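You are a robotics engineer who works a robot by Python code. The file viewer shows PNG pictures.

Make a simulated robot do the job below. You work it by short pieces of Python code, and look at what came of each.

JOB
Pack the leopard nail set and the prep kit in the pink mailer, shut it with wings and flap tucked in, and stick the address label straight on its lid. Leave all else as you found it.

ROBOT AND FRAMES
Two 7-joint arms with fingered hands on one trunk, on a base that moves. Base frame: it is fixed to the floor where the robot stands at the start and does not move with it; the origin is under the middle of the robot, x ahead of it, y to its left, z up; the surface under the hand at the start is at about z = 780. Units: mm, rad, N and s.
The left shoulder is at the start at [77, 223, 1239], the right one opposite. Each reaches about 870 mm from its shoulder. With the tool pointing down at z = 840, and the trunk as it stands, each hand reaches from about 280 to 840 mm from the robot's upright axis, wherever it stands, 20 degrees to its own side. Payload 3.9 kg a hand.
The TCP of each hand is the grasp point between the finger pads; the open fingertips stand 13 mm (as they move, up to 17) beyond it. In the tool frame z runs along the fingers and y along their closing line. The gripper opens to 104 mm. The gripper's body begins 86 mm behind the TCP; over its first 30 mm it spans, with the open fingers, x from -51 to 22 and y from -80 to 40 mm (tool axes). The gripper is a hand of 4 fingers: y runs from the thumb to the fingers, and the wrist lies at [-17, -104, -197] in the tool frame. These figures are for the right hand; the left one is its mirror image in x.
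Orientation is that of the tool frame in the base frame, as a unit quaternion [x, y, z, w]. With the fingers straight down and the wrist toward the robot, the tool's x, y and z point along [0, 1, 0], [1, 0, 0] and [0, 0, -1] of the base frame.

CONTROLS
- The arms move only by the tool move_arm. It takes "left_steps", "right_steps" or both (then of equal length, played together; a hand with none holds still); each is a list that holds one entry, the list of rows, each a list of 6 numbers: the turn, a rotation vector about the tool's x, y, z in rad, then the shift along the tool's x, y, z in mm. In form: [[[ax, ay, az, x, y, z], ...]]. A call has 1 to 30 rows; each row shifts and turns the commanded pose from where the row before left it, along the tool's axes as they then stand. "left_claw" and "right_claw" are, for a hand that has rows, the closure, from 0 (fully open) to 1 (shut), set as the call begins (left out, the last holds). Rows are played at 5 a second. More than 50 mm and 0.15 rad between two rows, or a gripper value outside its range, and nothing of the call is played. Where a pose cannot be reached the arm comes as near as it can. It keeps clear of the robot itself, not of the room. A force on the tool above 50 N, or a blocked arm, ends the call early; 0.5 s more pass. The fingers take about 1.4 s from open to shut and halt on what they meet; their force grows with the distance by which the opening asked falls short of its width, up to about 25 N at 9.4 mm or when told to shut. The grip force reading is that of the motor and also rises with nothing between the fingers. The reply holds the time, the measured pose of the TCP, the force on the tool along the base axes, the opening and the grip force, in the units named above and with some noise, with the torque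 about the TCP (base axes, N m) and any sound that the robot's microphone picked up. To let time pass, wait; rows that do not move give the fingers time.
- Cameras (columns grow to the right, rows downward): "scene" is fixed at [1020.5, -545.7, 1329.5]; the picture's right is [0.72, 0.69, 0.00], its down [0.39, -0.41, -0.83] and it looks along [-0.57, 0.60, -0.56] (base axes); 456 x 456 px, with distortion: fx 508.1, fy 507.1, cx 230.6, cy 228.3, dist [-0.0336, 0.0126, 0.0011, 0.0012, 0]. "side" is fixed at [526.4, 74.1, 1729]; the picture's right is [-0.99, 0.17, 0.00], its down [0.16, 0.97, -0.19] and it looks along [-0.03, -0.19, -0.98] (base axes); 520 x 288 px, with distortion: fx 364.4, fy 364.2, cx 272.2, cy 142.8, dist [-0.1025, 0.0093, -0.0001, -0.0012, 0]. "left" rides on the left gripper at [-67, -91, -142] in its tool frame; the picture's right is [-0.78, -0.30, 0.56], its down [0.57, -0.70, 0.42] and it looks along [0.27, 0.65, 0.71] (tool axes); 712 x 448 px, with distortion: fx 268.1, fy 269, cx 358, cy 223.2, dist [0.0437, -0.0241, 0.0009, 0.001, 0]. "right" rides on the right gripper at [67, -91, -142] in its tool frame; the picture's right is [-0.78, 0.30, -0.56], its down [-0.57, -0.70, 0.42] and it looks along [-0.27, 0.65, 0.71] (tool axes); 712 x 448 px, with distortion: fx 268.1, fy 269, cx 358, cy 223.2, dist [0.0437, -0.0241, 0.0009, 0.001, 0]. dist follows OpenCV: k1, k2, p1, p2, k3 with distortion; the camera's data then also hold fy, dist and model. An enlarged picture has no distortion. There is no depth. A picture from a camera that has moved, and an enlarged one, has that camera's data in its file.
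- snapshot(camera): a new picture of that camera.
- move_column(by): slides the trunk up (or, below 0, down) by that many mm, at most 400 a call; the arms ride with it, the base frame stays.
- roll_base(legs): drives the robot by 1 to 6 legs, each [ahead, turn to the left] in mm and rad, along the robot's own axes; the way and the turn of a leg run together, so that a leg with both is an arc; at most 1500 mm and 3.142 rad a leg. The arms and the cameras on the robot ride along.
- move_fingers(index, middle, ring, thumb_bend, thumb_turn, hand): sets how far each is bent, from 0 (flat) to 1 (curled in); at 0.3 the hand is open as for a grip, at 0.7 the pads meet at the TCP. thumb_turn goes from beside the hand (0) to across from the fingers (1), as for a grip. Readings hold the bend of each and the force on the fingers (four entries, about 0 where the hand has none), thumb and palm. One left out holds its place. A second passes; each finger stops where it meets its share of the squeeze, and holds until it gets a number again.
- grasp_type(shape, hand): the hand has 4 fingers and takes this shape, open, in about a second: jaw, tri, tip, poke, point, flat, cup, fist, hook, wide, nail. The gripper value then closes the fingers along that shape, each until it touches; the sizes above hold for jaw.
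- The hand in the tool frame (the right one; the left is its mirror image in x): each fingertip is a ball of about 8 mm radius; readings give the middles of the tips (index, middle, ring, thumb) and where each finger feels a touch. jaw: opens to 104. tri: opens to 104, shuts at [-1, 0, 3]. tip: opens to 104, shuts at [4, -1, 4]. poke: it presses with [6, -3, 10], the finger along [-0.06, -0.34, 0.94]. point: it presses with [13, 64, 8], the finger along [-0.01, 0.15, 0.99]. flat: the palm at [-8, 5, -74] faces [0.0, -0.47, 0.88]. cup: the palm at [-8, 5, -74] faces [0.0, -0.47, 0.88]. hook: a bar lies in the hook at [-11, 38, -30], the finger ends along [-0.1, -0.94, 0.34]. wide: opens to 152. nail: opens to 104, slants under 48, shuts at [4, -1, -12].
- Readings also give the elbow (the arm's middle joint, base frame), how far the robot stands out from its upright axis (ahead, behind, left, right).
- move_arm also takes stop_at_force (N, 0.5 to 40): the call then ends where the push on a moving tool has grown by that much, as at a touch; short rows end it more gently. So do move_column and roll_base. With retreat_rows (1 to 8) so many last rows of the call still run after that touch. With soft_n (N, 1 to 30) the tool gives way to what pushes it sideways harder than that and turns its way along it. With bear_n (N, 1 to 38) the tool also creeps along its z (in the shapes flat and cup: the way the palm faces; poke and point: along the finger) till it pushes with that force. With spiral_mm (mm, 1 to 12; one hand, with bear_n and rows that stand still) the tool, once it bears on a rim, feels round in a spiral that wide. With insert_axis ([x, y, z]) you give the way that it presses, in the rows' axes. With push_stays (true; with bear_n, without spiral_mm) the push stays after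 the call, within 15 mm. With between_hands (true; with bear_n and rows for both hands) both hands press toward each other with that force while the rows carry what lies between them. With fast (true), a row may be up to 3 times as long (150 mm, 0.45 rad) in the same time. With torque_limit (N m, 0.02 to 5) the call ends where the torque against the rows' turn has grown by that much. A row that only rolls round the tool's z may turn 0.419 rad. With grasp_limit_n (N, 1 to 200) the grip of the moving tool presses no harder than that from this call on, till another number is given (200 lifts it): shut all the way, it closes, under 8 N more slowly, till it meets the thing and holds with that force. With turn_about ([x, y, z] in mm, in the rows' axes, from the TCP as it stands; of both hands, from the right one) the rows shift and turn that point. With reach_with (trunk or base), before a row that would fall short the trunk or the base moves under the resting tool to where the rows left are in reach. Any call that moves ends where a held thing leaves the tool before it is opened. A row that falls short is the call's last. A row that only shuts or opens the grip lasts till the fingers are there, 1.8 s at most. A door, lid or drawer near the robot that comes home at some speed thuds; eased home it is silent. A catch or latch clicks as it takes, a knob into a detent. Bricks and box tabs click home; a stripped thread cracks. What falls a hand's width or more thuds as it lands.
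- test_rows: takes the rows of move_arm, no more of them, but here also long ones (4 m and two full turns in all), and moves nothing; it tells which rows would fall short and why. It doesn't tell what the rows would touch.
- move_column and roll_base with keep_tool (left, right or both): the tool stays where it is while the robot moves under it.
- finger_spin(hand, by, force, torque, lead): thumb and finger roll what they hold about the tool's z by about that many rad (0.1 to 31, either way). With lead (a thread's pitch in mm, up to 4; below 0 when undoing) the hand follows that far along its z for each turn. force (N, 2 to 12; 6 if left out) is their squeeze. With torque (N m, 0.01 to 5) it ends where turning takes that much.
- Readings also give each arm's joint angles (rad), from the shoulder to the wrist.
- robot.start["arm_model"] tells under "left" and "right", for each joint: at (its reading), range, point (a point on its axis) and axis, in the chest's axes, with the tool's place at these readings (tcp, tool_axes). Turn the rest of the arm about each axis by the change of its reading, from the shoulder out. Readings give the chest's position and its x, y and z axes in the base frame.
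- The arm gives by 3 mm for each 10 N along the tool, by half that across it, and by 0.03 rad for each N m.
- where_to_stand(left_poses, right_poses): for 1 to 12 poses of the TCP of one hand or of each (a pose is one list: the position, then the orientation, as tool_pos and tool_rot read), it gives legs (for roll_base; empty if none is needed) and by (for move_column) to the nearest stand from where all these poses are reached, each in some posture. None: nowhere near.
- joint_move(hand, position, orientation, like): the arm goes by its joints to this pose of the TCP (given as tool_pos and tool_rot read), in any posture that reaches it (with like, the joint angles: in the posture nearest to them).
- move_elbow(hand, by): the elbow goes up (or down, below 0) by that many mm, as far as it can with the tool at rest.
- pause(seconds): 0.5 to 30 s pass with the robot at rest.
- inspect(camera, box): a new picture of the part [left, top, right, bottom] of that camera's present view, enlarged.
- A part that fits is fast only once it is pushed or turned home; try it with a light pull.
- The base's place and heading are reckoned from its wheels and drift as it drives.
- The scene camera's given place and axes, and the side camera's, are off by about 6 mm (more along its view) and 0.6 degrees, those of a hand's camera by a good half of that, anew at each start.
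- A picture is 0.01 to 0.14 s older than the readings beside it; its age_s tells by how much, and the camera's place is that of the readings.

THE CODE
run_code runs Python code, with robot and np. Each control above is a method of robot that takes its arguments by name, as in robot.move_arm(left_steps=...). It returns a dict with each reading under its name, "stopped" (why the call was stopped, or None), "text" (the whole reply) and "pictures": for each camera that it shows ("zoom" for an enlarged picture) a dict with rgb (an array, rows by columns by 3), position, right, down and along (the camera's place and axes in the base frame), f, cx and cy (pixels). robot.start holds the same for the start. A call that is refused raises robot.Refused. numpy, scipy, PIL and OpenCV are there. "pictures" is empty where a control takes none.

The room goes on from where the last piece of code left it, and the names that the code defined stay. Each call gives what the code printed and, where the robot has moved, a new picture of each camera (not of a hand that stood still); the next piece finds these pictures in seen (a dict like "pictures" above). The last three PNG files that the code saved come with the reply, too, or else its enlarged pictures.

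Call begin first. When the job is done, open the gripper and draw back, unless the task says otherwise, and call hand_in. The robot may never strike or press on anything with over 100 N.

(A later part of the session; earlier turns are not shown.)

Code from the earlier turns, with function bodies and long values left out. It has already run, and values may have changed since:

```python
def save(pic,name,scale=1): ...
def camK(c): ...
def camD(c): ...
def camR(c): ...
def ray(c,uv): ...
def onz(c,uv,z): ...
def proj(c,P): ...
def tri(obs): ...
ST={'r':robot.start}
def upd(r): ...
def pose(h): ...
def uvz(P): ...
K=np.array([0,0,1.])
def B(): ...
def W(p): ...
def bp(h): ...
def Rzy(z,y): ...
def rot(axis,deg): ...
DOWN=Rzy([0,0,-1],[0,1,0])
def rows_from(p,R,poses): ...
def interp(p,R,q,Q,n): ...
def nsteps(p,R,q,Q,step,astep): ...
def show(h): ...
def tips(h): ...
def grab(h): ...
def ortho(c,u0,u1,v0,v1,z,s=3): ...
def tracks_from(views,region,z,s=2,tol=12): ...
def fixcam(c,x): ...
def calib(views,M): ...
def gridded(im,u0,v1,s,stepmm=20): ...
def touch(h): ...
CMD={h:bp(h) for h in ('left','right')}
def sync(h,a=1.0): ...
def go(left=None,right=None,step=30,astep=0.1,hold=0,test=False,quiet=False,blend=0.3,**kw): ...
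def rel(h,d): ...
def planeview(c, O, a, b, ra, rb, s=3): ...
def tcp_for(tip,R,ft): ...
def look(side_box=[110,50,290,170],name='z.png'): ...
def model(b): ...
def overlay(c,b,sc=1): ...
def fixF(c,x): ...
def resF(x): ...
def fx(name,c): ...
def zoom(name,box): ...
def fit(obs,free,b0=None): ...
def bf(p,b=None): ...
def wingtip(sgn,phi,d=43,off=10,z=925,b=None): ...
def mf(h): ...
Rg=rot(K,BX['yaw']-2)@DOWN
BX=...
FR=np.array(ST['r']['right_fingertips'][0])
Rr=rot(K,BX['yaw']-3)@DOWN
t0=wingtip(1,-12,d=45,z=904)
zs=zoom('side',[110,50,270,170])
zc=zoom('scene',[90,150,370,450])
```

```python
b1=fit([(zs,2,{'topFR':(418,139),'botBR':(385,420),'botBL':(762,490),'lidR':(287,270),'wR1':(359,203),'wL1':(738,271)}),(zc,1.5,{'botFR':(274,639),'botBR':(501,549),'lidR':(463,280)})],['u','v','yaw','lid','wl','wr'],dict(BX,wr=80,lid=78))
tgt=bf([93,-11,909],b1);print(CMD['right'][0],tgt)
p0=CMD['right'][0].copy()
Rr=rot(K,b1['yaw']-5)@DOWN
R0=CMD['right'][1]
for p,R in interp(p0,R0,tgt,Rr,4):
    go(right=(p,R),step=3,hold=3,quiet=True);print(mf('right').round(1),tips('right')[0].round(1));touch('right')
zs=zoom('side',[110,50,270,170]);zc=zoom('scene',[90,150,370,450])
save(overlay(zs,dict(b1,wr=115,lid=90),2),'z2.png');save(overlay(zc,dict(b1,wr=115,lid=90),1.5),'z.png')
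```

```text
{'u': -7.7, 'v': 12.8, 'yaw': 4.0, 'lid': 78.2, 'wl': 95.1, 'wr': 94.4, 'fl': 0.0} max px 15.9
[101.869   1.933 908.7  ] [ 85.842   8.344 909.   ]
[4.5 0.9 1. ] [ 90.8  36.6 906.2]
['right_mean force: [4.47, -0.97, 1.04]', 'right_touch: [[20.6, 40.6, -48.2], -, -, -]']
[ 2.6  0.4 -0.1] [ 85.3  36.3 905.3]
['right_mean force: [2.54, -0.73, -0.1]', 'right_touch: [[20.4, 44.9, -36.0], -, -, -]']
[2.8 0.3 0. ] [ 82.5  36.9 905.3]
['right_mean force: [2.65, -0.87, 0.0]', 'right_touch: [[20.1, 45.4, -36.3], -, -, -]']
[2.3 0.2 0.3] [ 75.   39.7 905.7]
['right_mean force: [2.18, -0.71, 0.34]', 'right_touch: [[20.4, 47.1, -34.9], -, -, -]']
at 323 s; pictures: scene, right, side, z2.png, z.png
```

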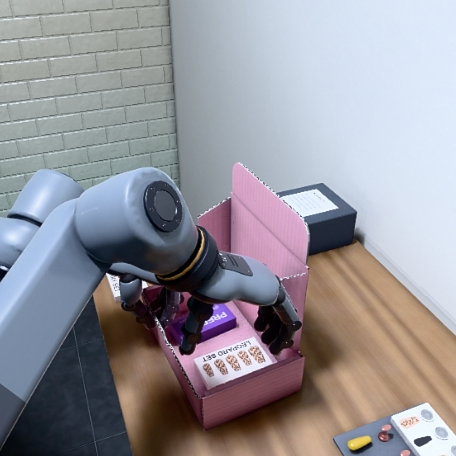

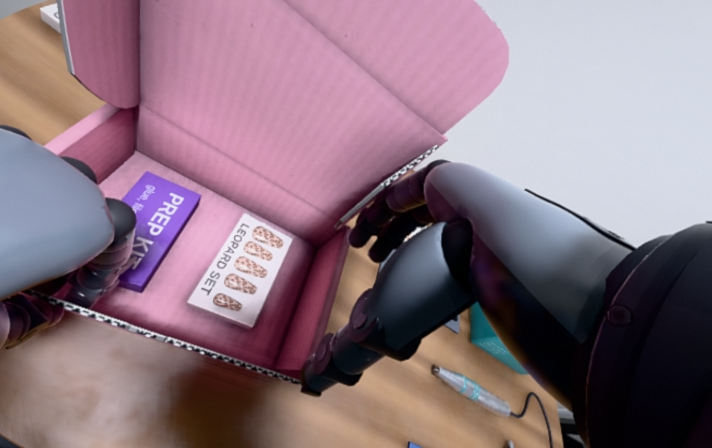

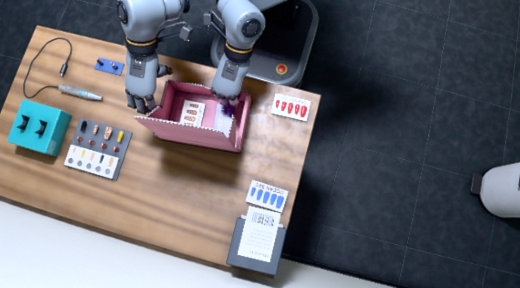

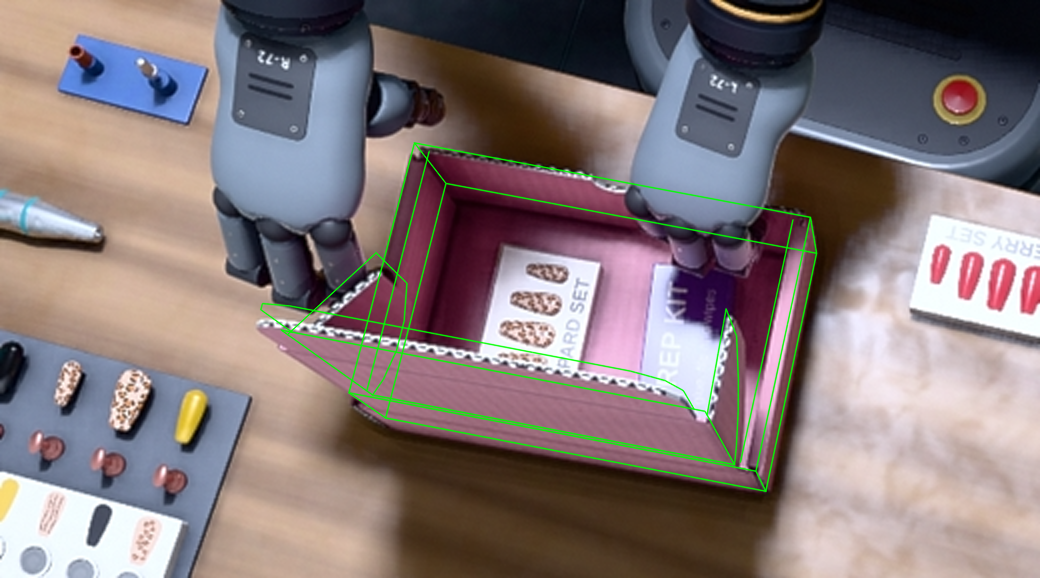

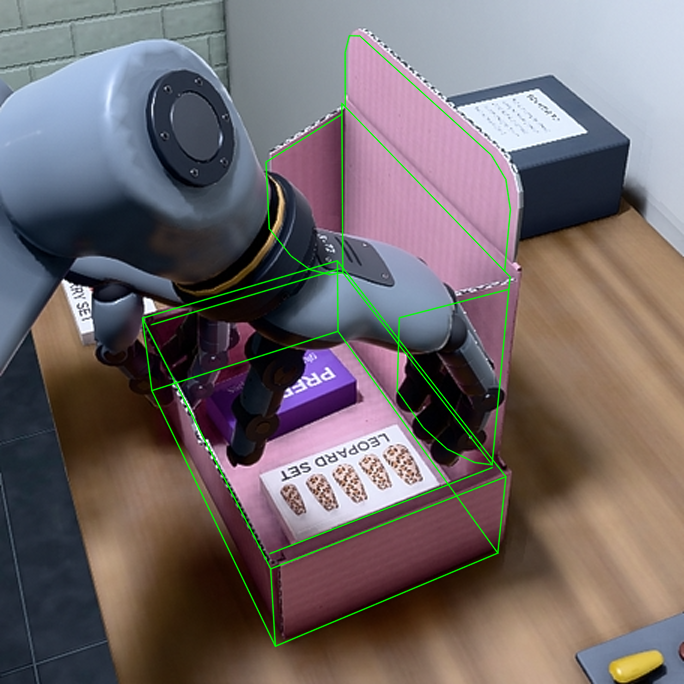

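```python
go(right=(rel('right',[-5,3,-1]),None),step=3,hold=3);print(mf('right').round(1),tips('right')[0].round(1))
pend=CMD['right'][0].copy()
zs1=zoom('side',[110,50,270,170])
go(right=(rel('right',[25,-3,0]),None),step=4,hold=1,quiet=True)
go(right=(rel('right',[60,-10,0]),None),step=8,hold=5)
zs=zoom('side',[110,50,270,170]);zc=zoom('scene',[90,150,370,450])
save(np.vstack([overlay(zs1,dict(b1,wr=125,lid=92),2),overlay(zs,dict(b1,wr=90,lid=92),2)]),'z2.png');save(overlay(zc,dict(b1,wr=90,lid=92),1.5),'z.png')
```

```text
right pos [ 81.7  11.8 907.3] z [-0.  0. -1.] y [0.02 1.   0.  ] F [ 2.4 -0.7  1. ] w 76.0 g 1.0 ff [1.9, 0.1, 0.1, 0.0, 0.1, 0.0] q [ 0.35  0.45 -0.77  1.87  0.06 -1.37  0.93]
[ 2.  -0.3  0.6] [ 72.1  42.7 905. ]
right pos [164.5  -1.7 907.9] z [ 0. -0. -1.] y [ 0.02  1.   -0.  ] F [ 0.3  1.1 -0.6] w 76.0 g 0.2 ff [0.0, 0.0, 0.0, 0.0, 0.0, 0.0] q [ 0.22  0.63 -0.64  1.99  0.17 -1.29  0.85]
at 328 s; pictures: scene, right, side, z2.png, z.png
```

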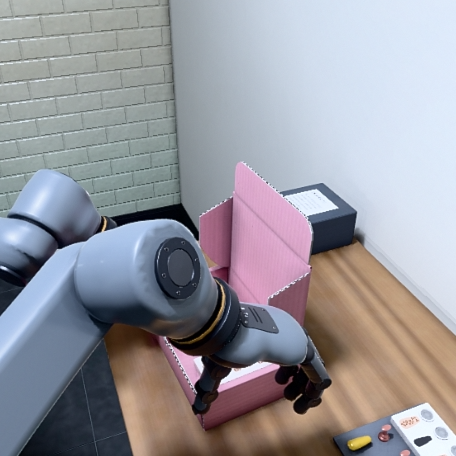

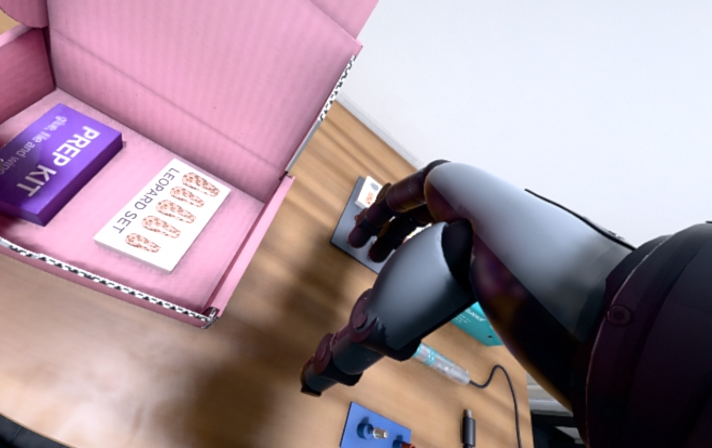

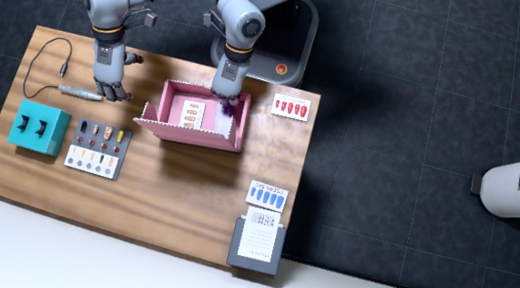

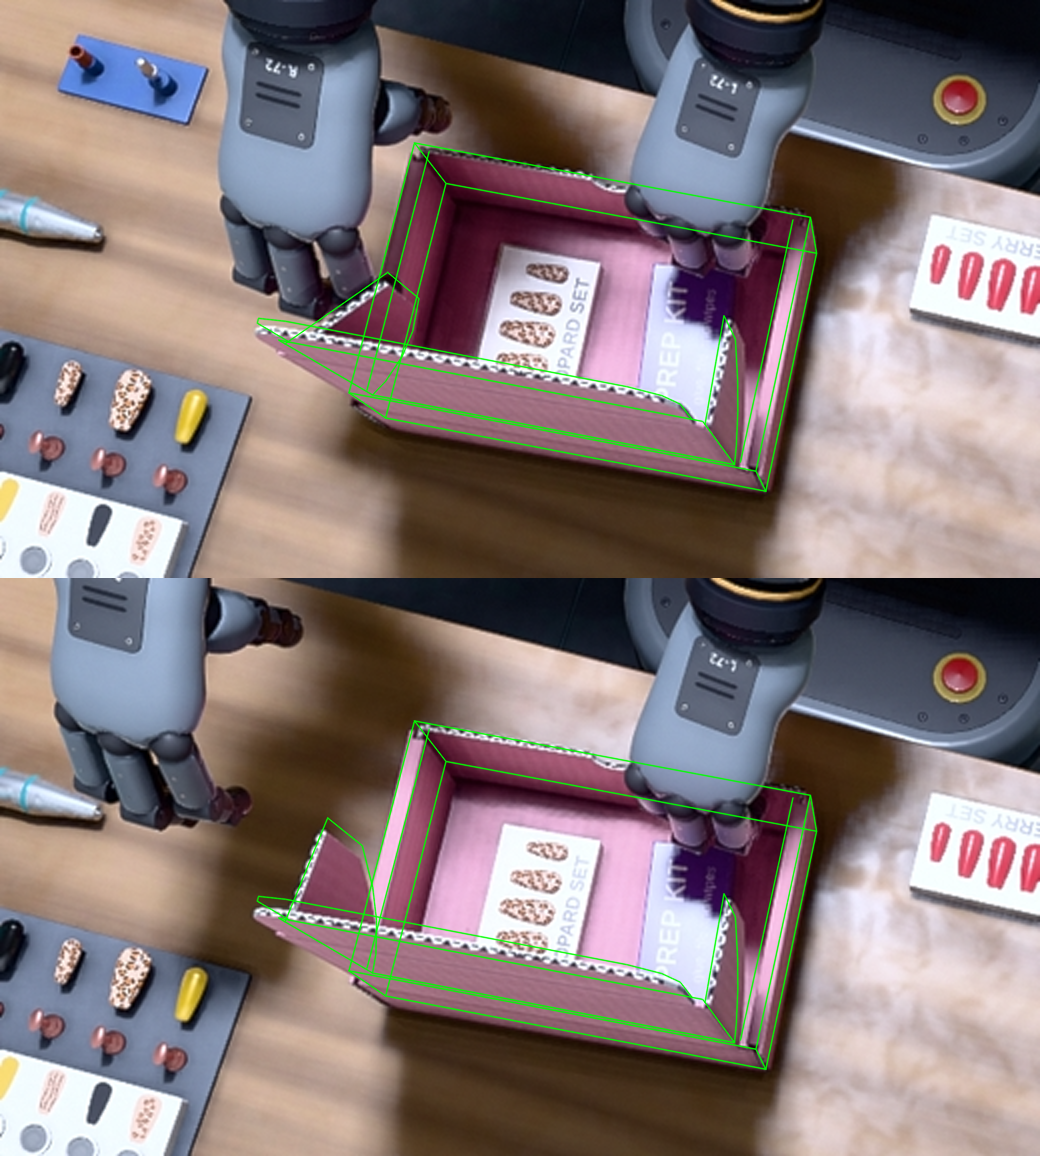

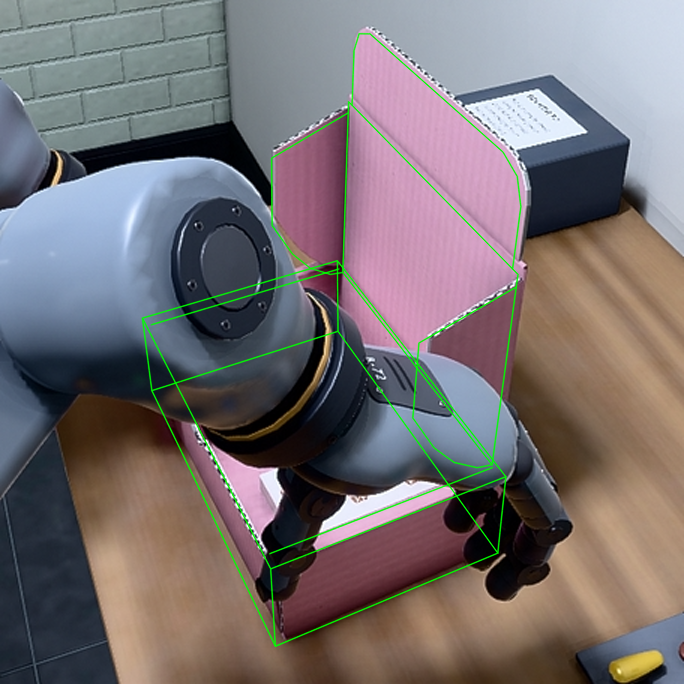

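```python
sync('left')
go(left=(rel('left',[0,0,0]),None),hold=5,bear_n=1,quiet=True)
go(left=(rel('left',[0,0,0]),None),hold=4,left_claw=0.68,grasp_limit_n=200)
go(left=(rel('left',[0,-3,60]),None),step=10)
go(left=([-200,-70,970],DOWN),right=([300,-60,1000],rot(K,25)@DOWN),step=25,hold=2)
zs=zoom('side',[110,50,270,170]);zc=zoom('scene',[90,150,370,450])
zl=zoom('left',[380,0,712,330])
b1=dict(b1,wr=90,lid=92)
save(overlay(zs,b1,2),'z2.png');save(overlay(zc,b1,1.5),'z.png');save(overlay(zl,b1,1.5),'z3.png')
```

```text
left pos [-52.1 -62.5 831.8] z [ 0. -0. -1.] y [ 0.11  0.99 -0.  ] F [-0.2 -0.4 -0.9] w 34.6 g 0.0 ff [0.0, 0.0, 0.0, 0.1, 0.0, 0.0] q [-0.02  0.24 -0.73  1.87 -0.25 -1.19  0.74]
left pos [-50.9 -65.3 891.1] z [ 0. -0. -1.] y [ 0.11  0.99 -0.  ] F [0.3 0.  0.2] w 34.6 g 0.1 ff [0.0, 0.1, 0.0, 0.0, 0.1, 0.0] q [ 0.01  0.22 -0.71  2.02 -0.22 -1.36  0.68]
left pos [-200.1  -70.5  969.8] z [-0.  0. -1.] y [0.01 1.   0.  ] F [-0.3  0.7  0.1] w 34.6 g 0.0 ff [0.0, 0.1, 0.1, 0.0, 0.1, 0.1] q [-0.09  0.38 -0.35  2.34  0.03 -1.53  0.51]
right pos [ 298.3  -59.7 1002.7] z [ 0. -0. -1.] y [-0.42  0.91 -0.  ] F [ 0.2 -0.5  0.6] w 76.2 g 0.0 ff [0.0, 0.0, 0.0, 0.0, 0.1, 0.0] q [-0.09  1.11 -0.06  2.27  1.01 -1.12  0.17]
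at 337 s; pictures: scene, right, left, side, z2.png, z.png, z3.png
```

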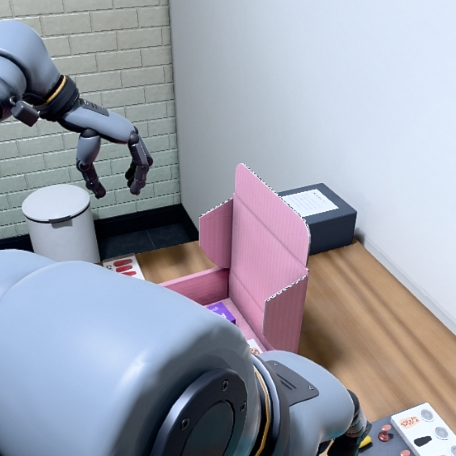

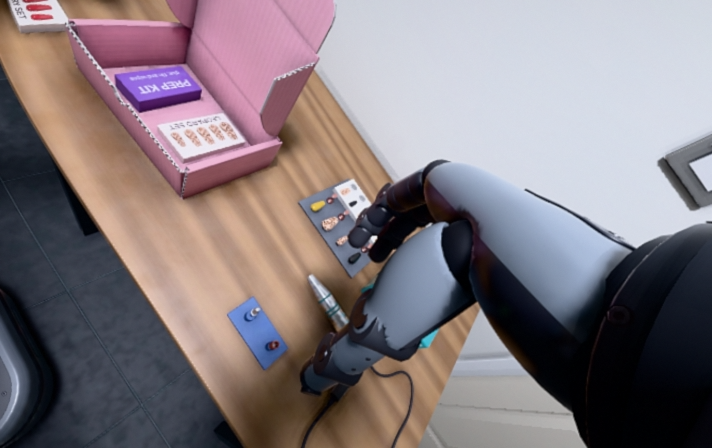

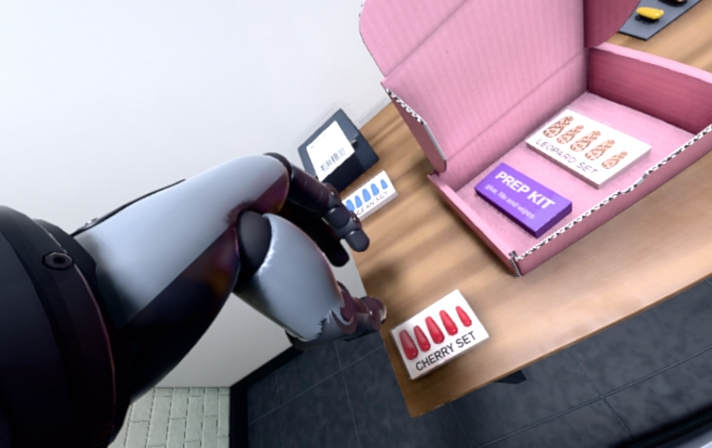

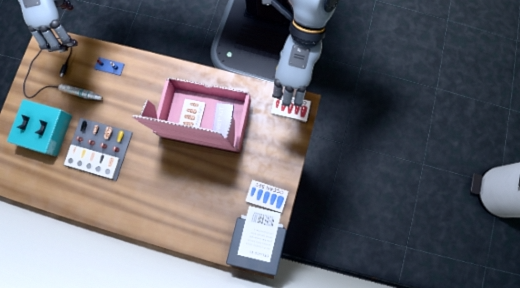

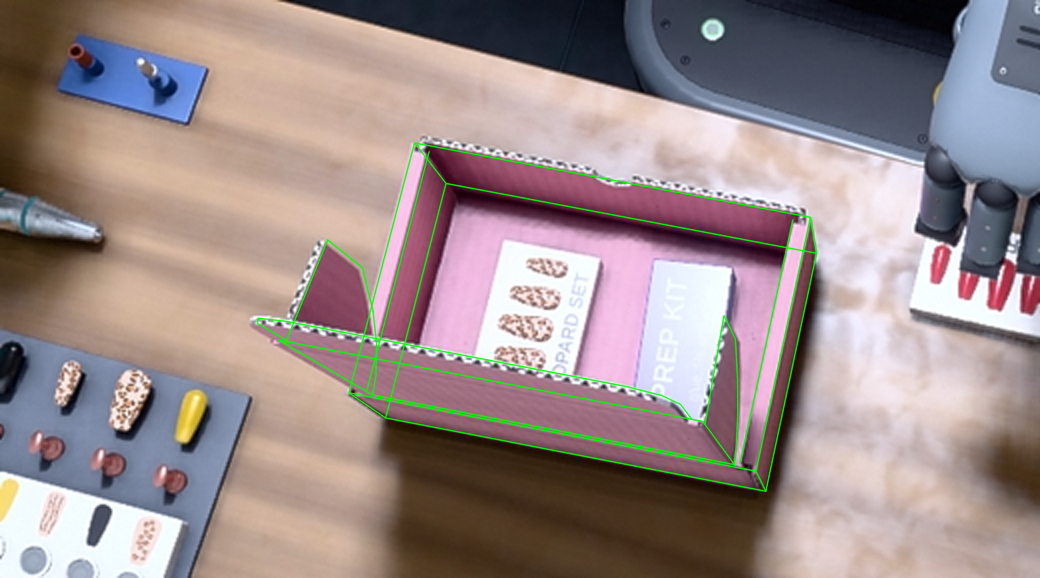

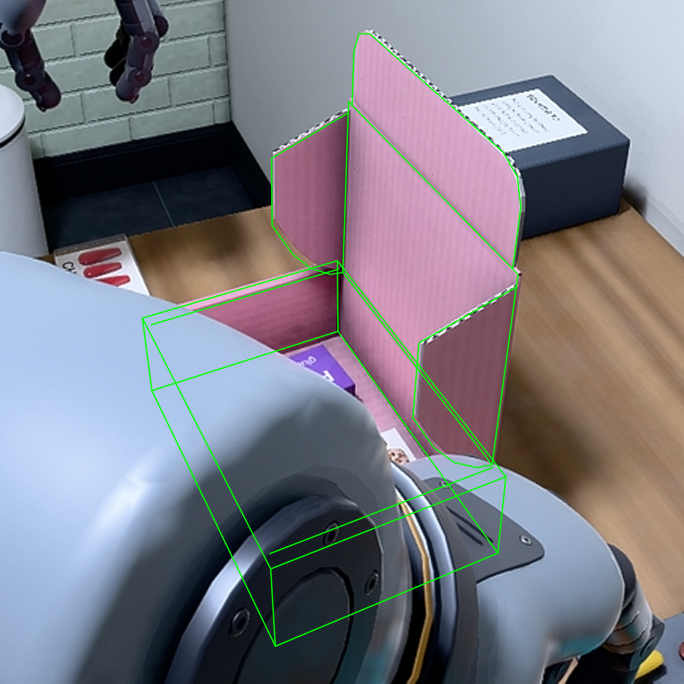

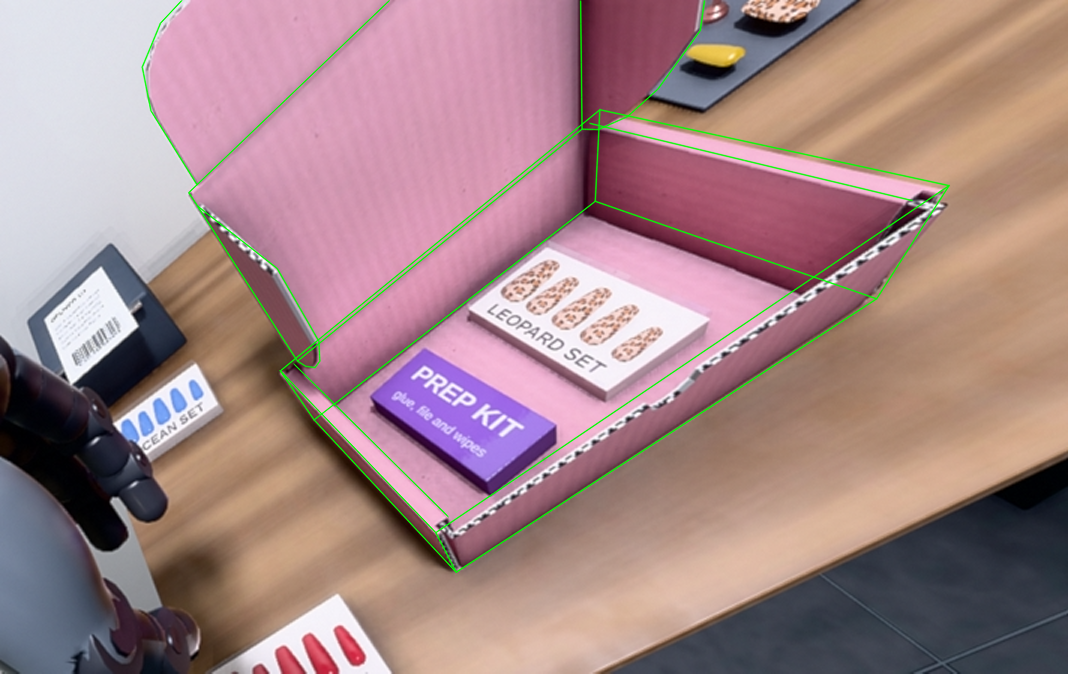

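```python
save(zoom('left',[470,215,570,295]),'z.png');save(zoom('right',[140,140,240,220]),'z2.png');save(zoom('left',[640,90,712,180]),'z3.png')
```

```text
at 337 s; pictures: z.png, z2.png, z3.png
```

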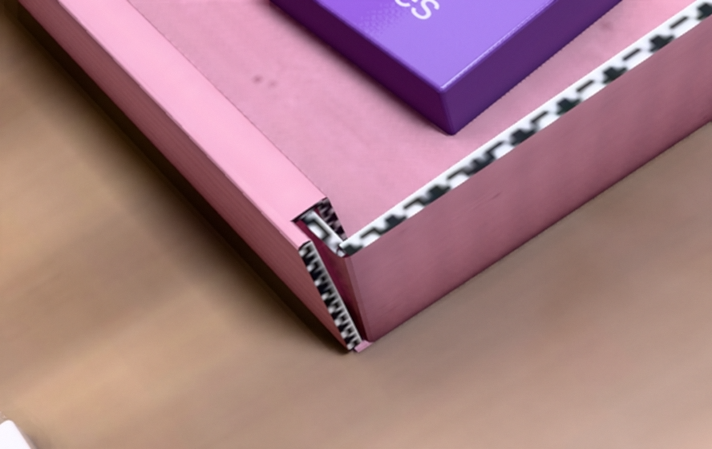

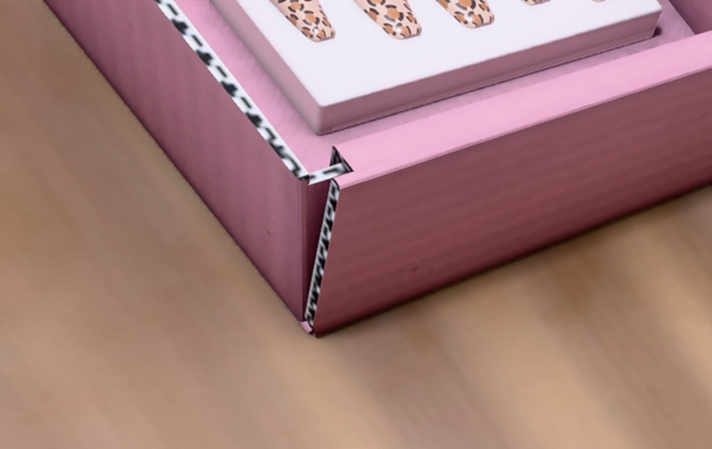

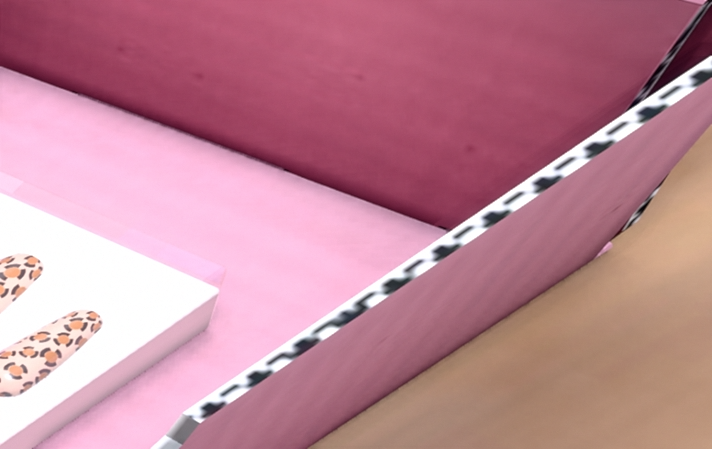

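```python
BX=dict(b1,wl=93,wr=90,lid=92)
def lidpt(th,s,n=0,x=0,b=None):
    a=np.radians(th);return bf(np.array([x,69.5,843.5])+s*np.array([0,-np.cos(a),np.sin(a)])+n*np.array([0,np.sin(a),np.cos(a)]),b)
def RP(pitch,yaw=0,b=None): return rot(K,(b or BX)['yaw']+yaw)@rot([1,0,0],pitch)@DOWN
def pitchA(th): return np.interp(th,[12,92],[55,10])
pre=[([200,0,1075],RP(10)),(lidpt(92,225,x=5),RP(10))]
arc=[(lidpt(th,177,n=2,x=5),RP(pitchA(th))) for th in np.linspace(92,12,9)]
go(right=pre+arc,step=60,astep=0.3,test=True)
```

```text
every row is in reach
right fingertips at the last pose, as now bent (base frame): [[610.0, -258.0, 905.0], [630.0, -263.0, 905.0], [649.0, -274.0, 908.0], [598.0, -311.0, 832.0]]
at 337 s; pictures: scene, side
```

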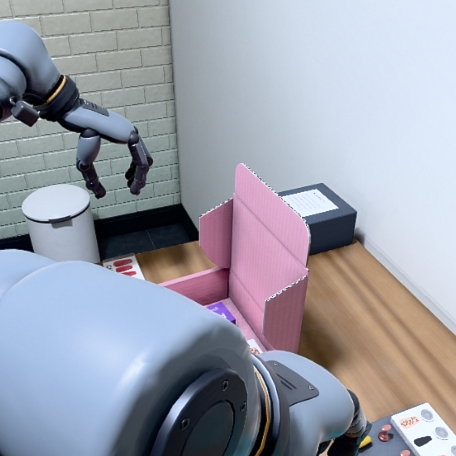

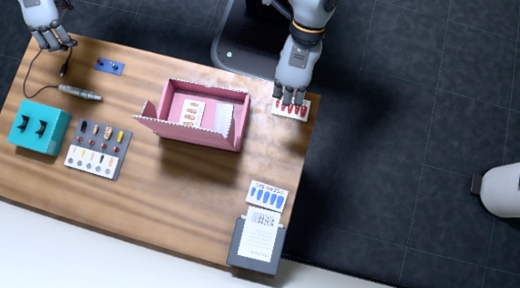

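```python
go(right=[([220,20,1080],RP(10,2)),(lidpt(92,228,x=5),RP(10,2))],step=25,right_claw=0.68,grasp_limit_n=200,hold=1)
go(right=(lidpt(92,177,n=2,x=5),RP(10,2)),step=6,stop_at_force=2.5,hold=1)
print(tips('right'))
save(overlay(zoom('scene',[150,90,370,310]),BX,1.5),'z.png');save(overlay(zoom('side',[110,50,270,170]),BX,2),'z2.png')
```

```text
right pos [ -10.    92.5 1070. ] z [-0.02  0.17 -0.99] y [-0.11  0.98  0.17] F [ 0.3 -0.9  0.3] w 33.2 g 0.1 ff [0.0, 0.0, 0.1, 0.1, 0.0, 0.0] q [ 0.84  0.41 -0.83  1.77  0.26 -1.45  0.97]
right pos [  -7.    89.1 1019.1] z [-0.01  0.17 -0.99] y [-0.1   0.98  0.17] F [0.1 0.3 0. ] w 33.2 g 0.1 ff [0.1, 0.1, 0.0, 0.0, 0.1, 0.0] q [ 0.77  0.42 -0.9   1.73  0.19 -1.35  1.02]
[[ -19.167  112.253 1019.619]
 [   1.771  113.964 1019.09 ]
 [  21.854  117.925 1022.716]
 [  -4.354   65.724 1012.21 ]]
at 343 s; pictures: scene, right, side, z.png, z2.png
```

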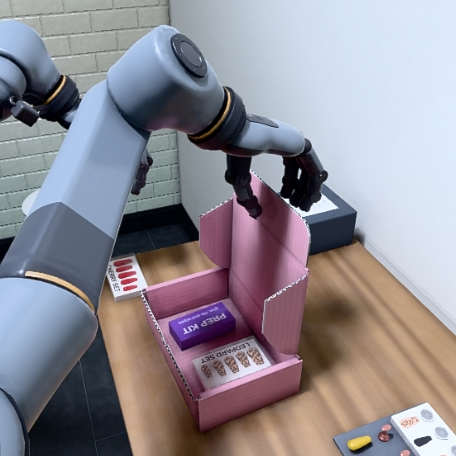

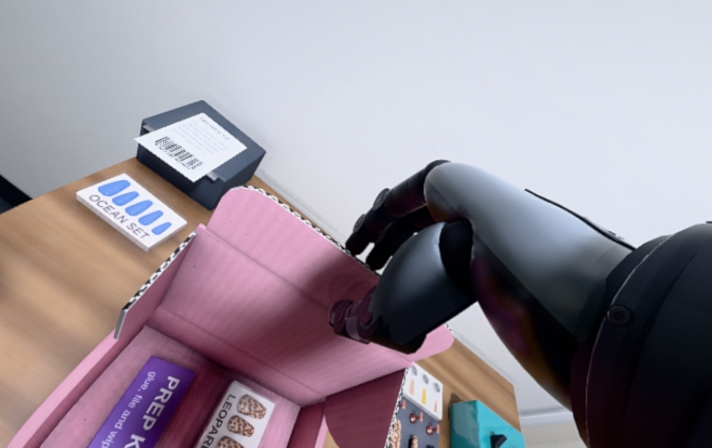

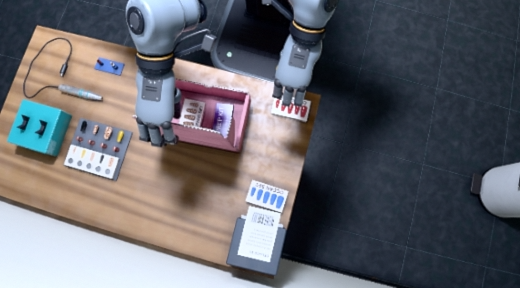

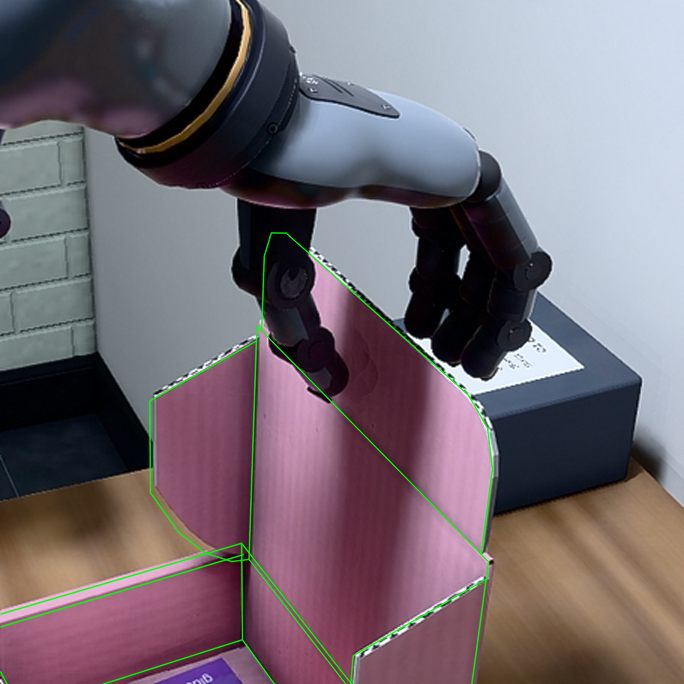

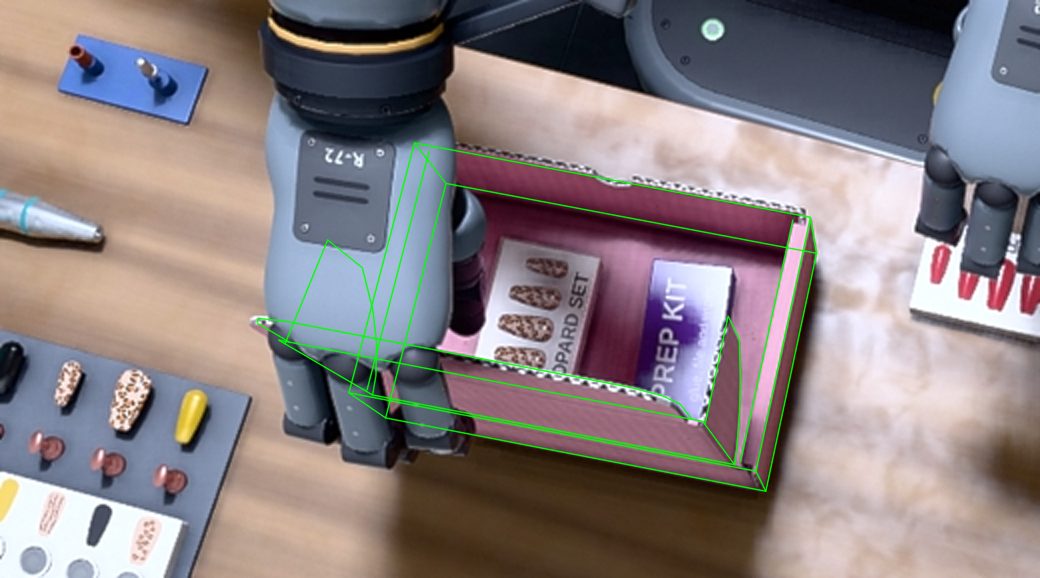

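```python
go(right=(rel('right',[0,0,0]),None),hold=3,right_claw=0.9,grasp_limit_n=200,quiet=True)
go(right=(rel('right',[0,0,0]),None),hold=8,right_claw=1.0,grasp_limit_n=6);touch('right')
for th,s in ((84,176.5),(76,176),(68,175.5),(60,175.5)):
    go(right=(lidpt(th,s,n=2,x=5),RP(pitchA(th),2)),step=6,astep=0.04,hold=2,quiet=True,blend=0.15);print(th,mf('right').round(1),bp('right')[0].round(1),ST['r']['right_finger forces'])
touch('right')
save(overlay(zoom('scene',[90,150,370,450]),dict(BX,lid=60),1.5),'z.png');save(overlay(zoom('side',[110,50,270,170]),dict(BX,lid=60),2),'z2.png')
save(overlay(zoom('left',[380,0,712,330]),dict(BX,lid=60),1.3),'z3.png')
```

```text
right pos [  -7.    88.9 1019.6] z [-0.02  0.17 -0.99] y [-0.11  0.98  0.17] F [-0.3  0.1  0.9] w 0.0 g 6.1 ff [2.6, 2.1, 1.7, 0.1, 6.3, 0.1] q [ 0.77  0.42 -0.9   1.73  0.19 -1.35  1.02]
['right_mean force: [-0.08, -0.19, 0.08]', 'right_touch: [[8.2, 2.0, 2.8], [-11.3, 0.9, 3.1], [-31.1, 2.0, -1.2], [0.0, -2.0, 4.2]]']
84 [ 0.2 -0.1  0.2] [  -7.4   64.7 1020.7] [3.2, 2.0, 0.9, 0.1, 5.7, 0.0]
76 [-0.3  0.2  2.6] [  -7.3   41.8 1017.6] [3.7, 2.1, 0.9, 0.0, 5.6, 0.0]
68 [-1.1  0.1  4.2] [  -4.5   16.9 1011.7] [3.9, 2.4, 0.7, 0.0, 5.6, 0.0]
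60 [-0.2 -1.5  5.4] [ -4.   -7.1 999.9] [4.3, 2.3, 0.5, 0.0, 5.5, 0.1]
['right_mean force: [-0.8, -1.26, 5.44]', 'right_touch: [[7.2, 1.6, 3.5], [-10.7, 0.9, 4.7], [-30.2, 0.4, 0.5], [0.4, -1.0, 3.6]]']
at 353 s; pictures: scene, right, side, z.png, z2.png, z3.png
```

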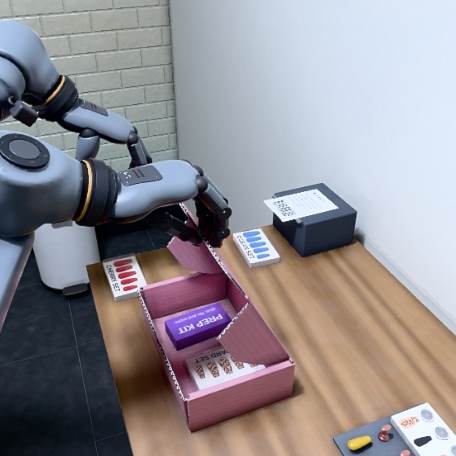

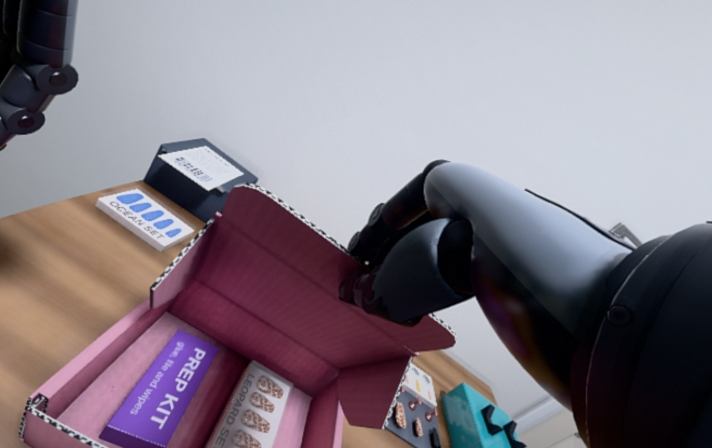

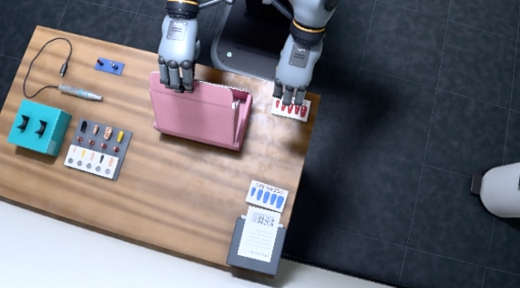

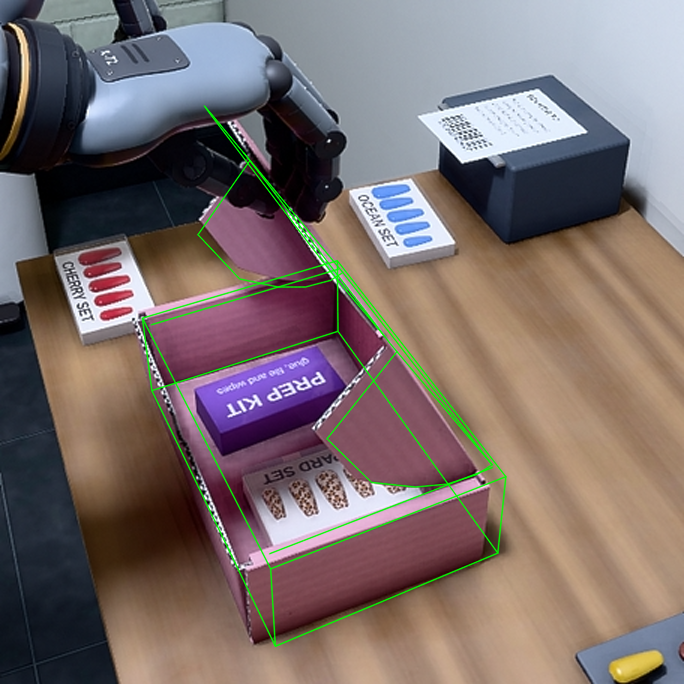

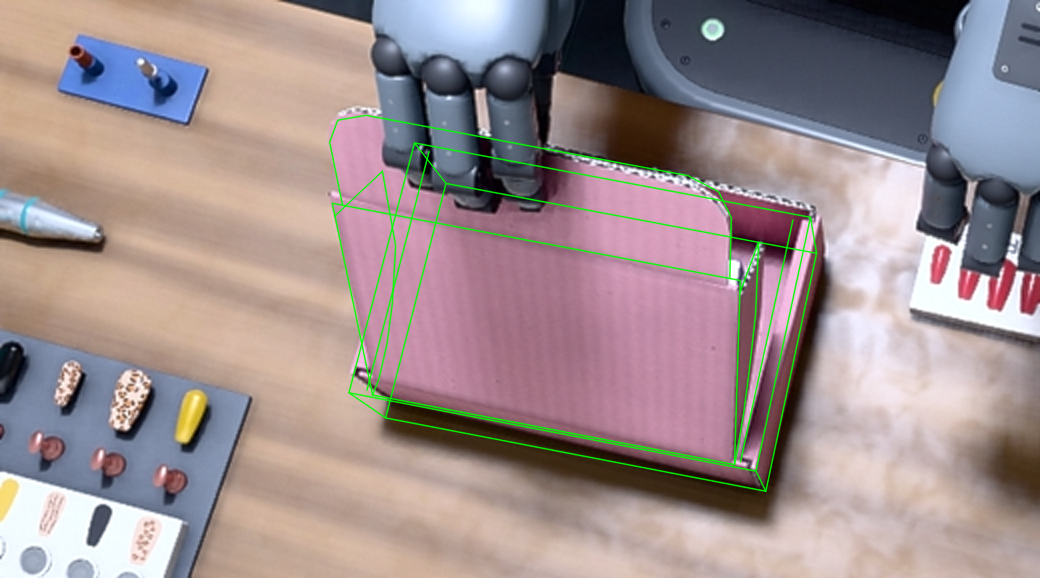

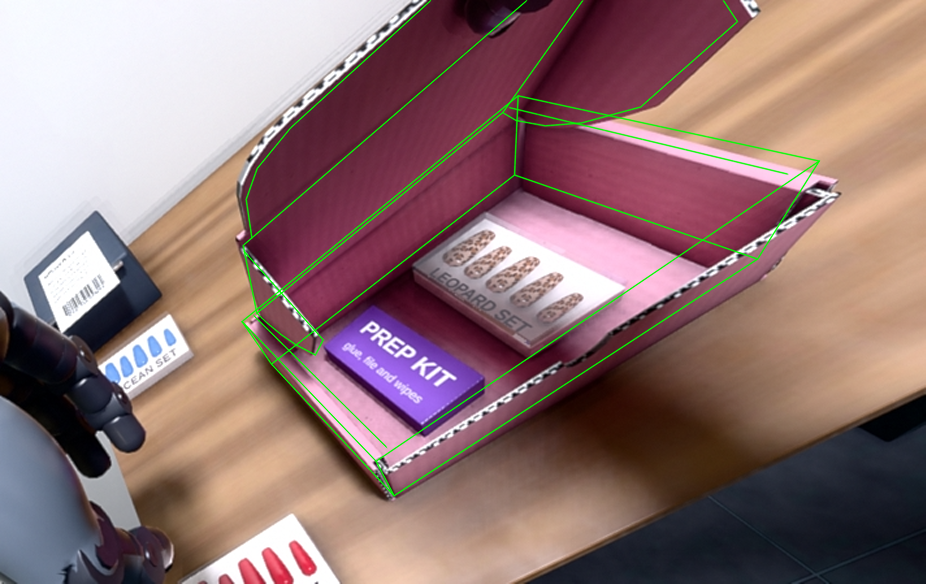

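```python
zc=zoom('scene',[90,150,370,450]);zs=zoom('side',[110,50,270,170]);zl=zoom('left',[380,0,712,330])
b2=fit([(zs,2,{'botBR':(390,403),'botBL':(756,487),'lidR':(331,194),'lidL':(740,288),'wL1':(761,243),'topFL':(818,212)}),(zc,1.5,{'botFR':(252,643),'botBR':(485,555),'topBR':(490,482),'wR1':(314,428),'lidR':(380,337),'wL1':(201,215)})],['u','v','yaw','lid','wl','wr'],dict(BX,lid=60))
save(overlay(zc,b2,1.5),'z.png')
save(zoom('scene',[205,290,315,400]),'z2.png',1.5)
save(zoom('left',[420,130,540,260]),'z3.png',1.3)
```

```text
{'u': -9.2, 'v': 6.7, 'yaw': 1.8, 'lid': 63.5, 'wl': 93.3, 'wr': 90.6, 'fl': 0.0} max px 8.5
at 353 s; pictures: z.png, z2.png, z3.png
```

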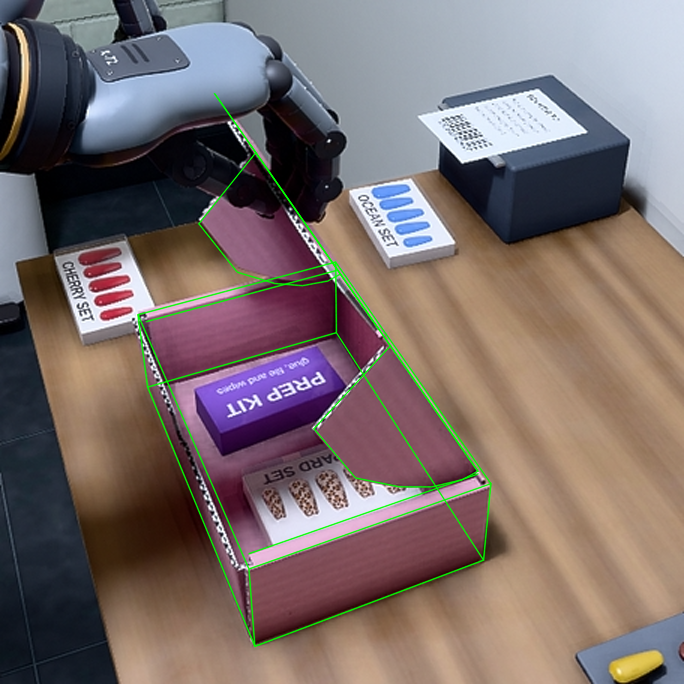

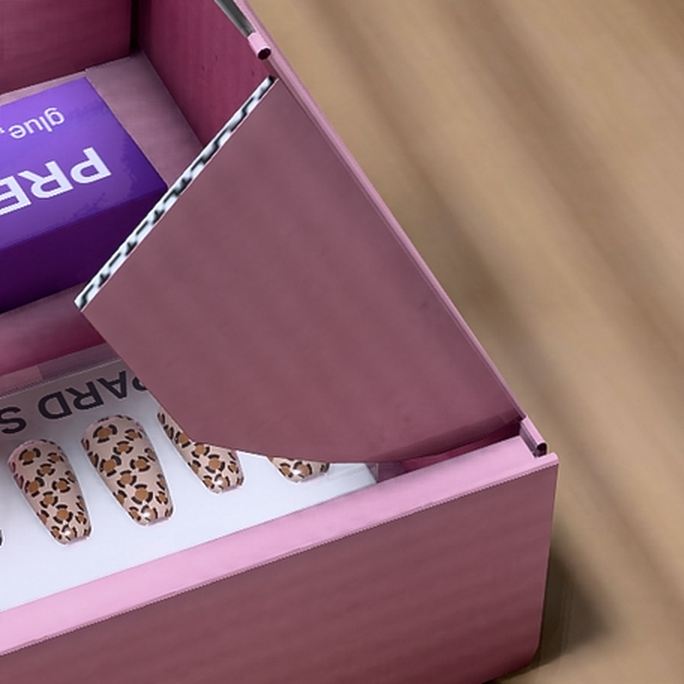

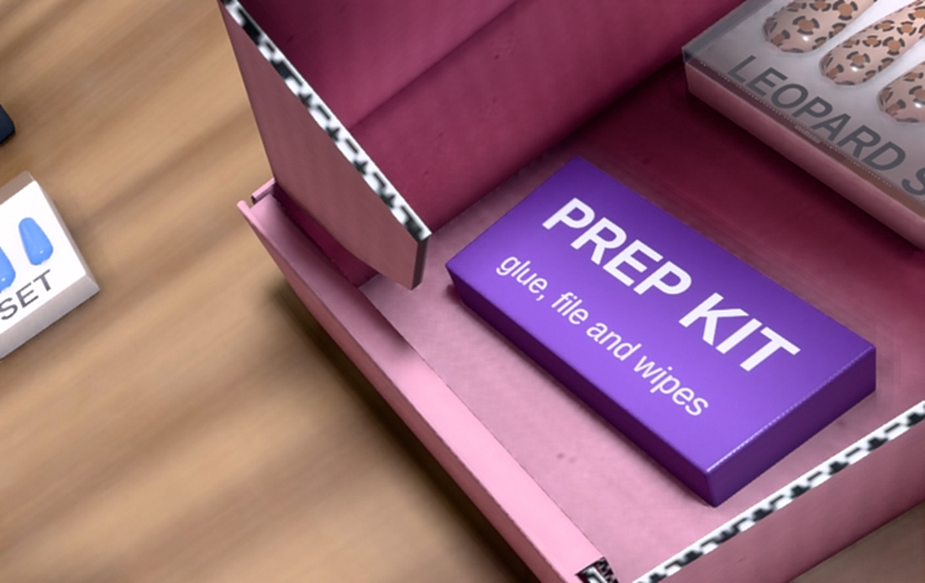

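```python
BX=b2
for th in (54,46,38,30):
    go(right=(lidpt(th,176,n=0,x=4.5),RP(pitchA(th),3)),step=6,astep=0.04,hold=2,quiet=True,blend=0.0);print(th,mf('right').round(1),bp('right')[0].round(1),ST['r']['right_finger forces'])
touch('right')
zc=zoom('scene',[90,200,340,450]);zs=zoom('side',[110,50,270,170]);zl=zoom('left',[380,0,712,330])
save(overlay(zc,dict(BX,lid=32,fl=8),1.5),'z.png');save(overlay(zs,dict(BX,lid=32,fl=8),2),'z2.png')
save(overlay(zl,dict(BX,lid=32,fl=8),1.3),'z3.png')
```

```text
54 [1.2 0.  2.9] [ -4.8 -28.9 987. ] [3.9, 2.5, 0.4, 0.1, 5.4, 0.0]
46 [ 0.1 -1.3  2.8] [ -4.6 -47.  970. ] [4.0, 2.5, 0.5, 0.1, 5.4, 0.0]
38 [ 0.3 -0.6  2.4] [ -4.3 -62.  951.5] [3.8, 2.8, 0.5, 0.1, 5.6, 0.0]
30 [0.1 0.4 1.3] [ -3.7 -76.7 931.8] [4.2, 2.5, 0.4, 0.0, 5.9, 0.1]
['right_mean force: [0.25, 0.33, 1.27]', 'right_touch: [[8.2, 1.4, 4.3], [-11.4, 1.8, 5.7], [-30.4, 0.2, 0.3], [0.8, -2.7, -0.3]]']
at 359 s; pictures: scene, right, side, z.png, z2.png, z3.png
```

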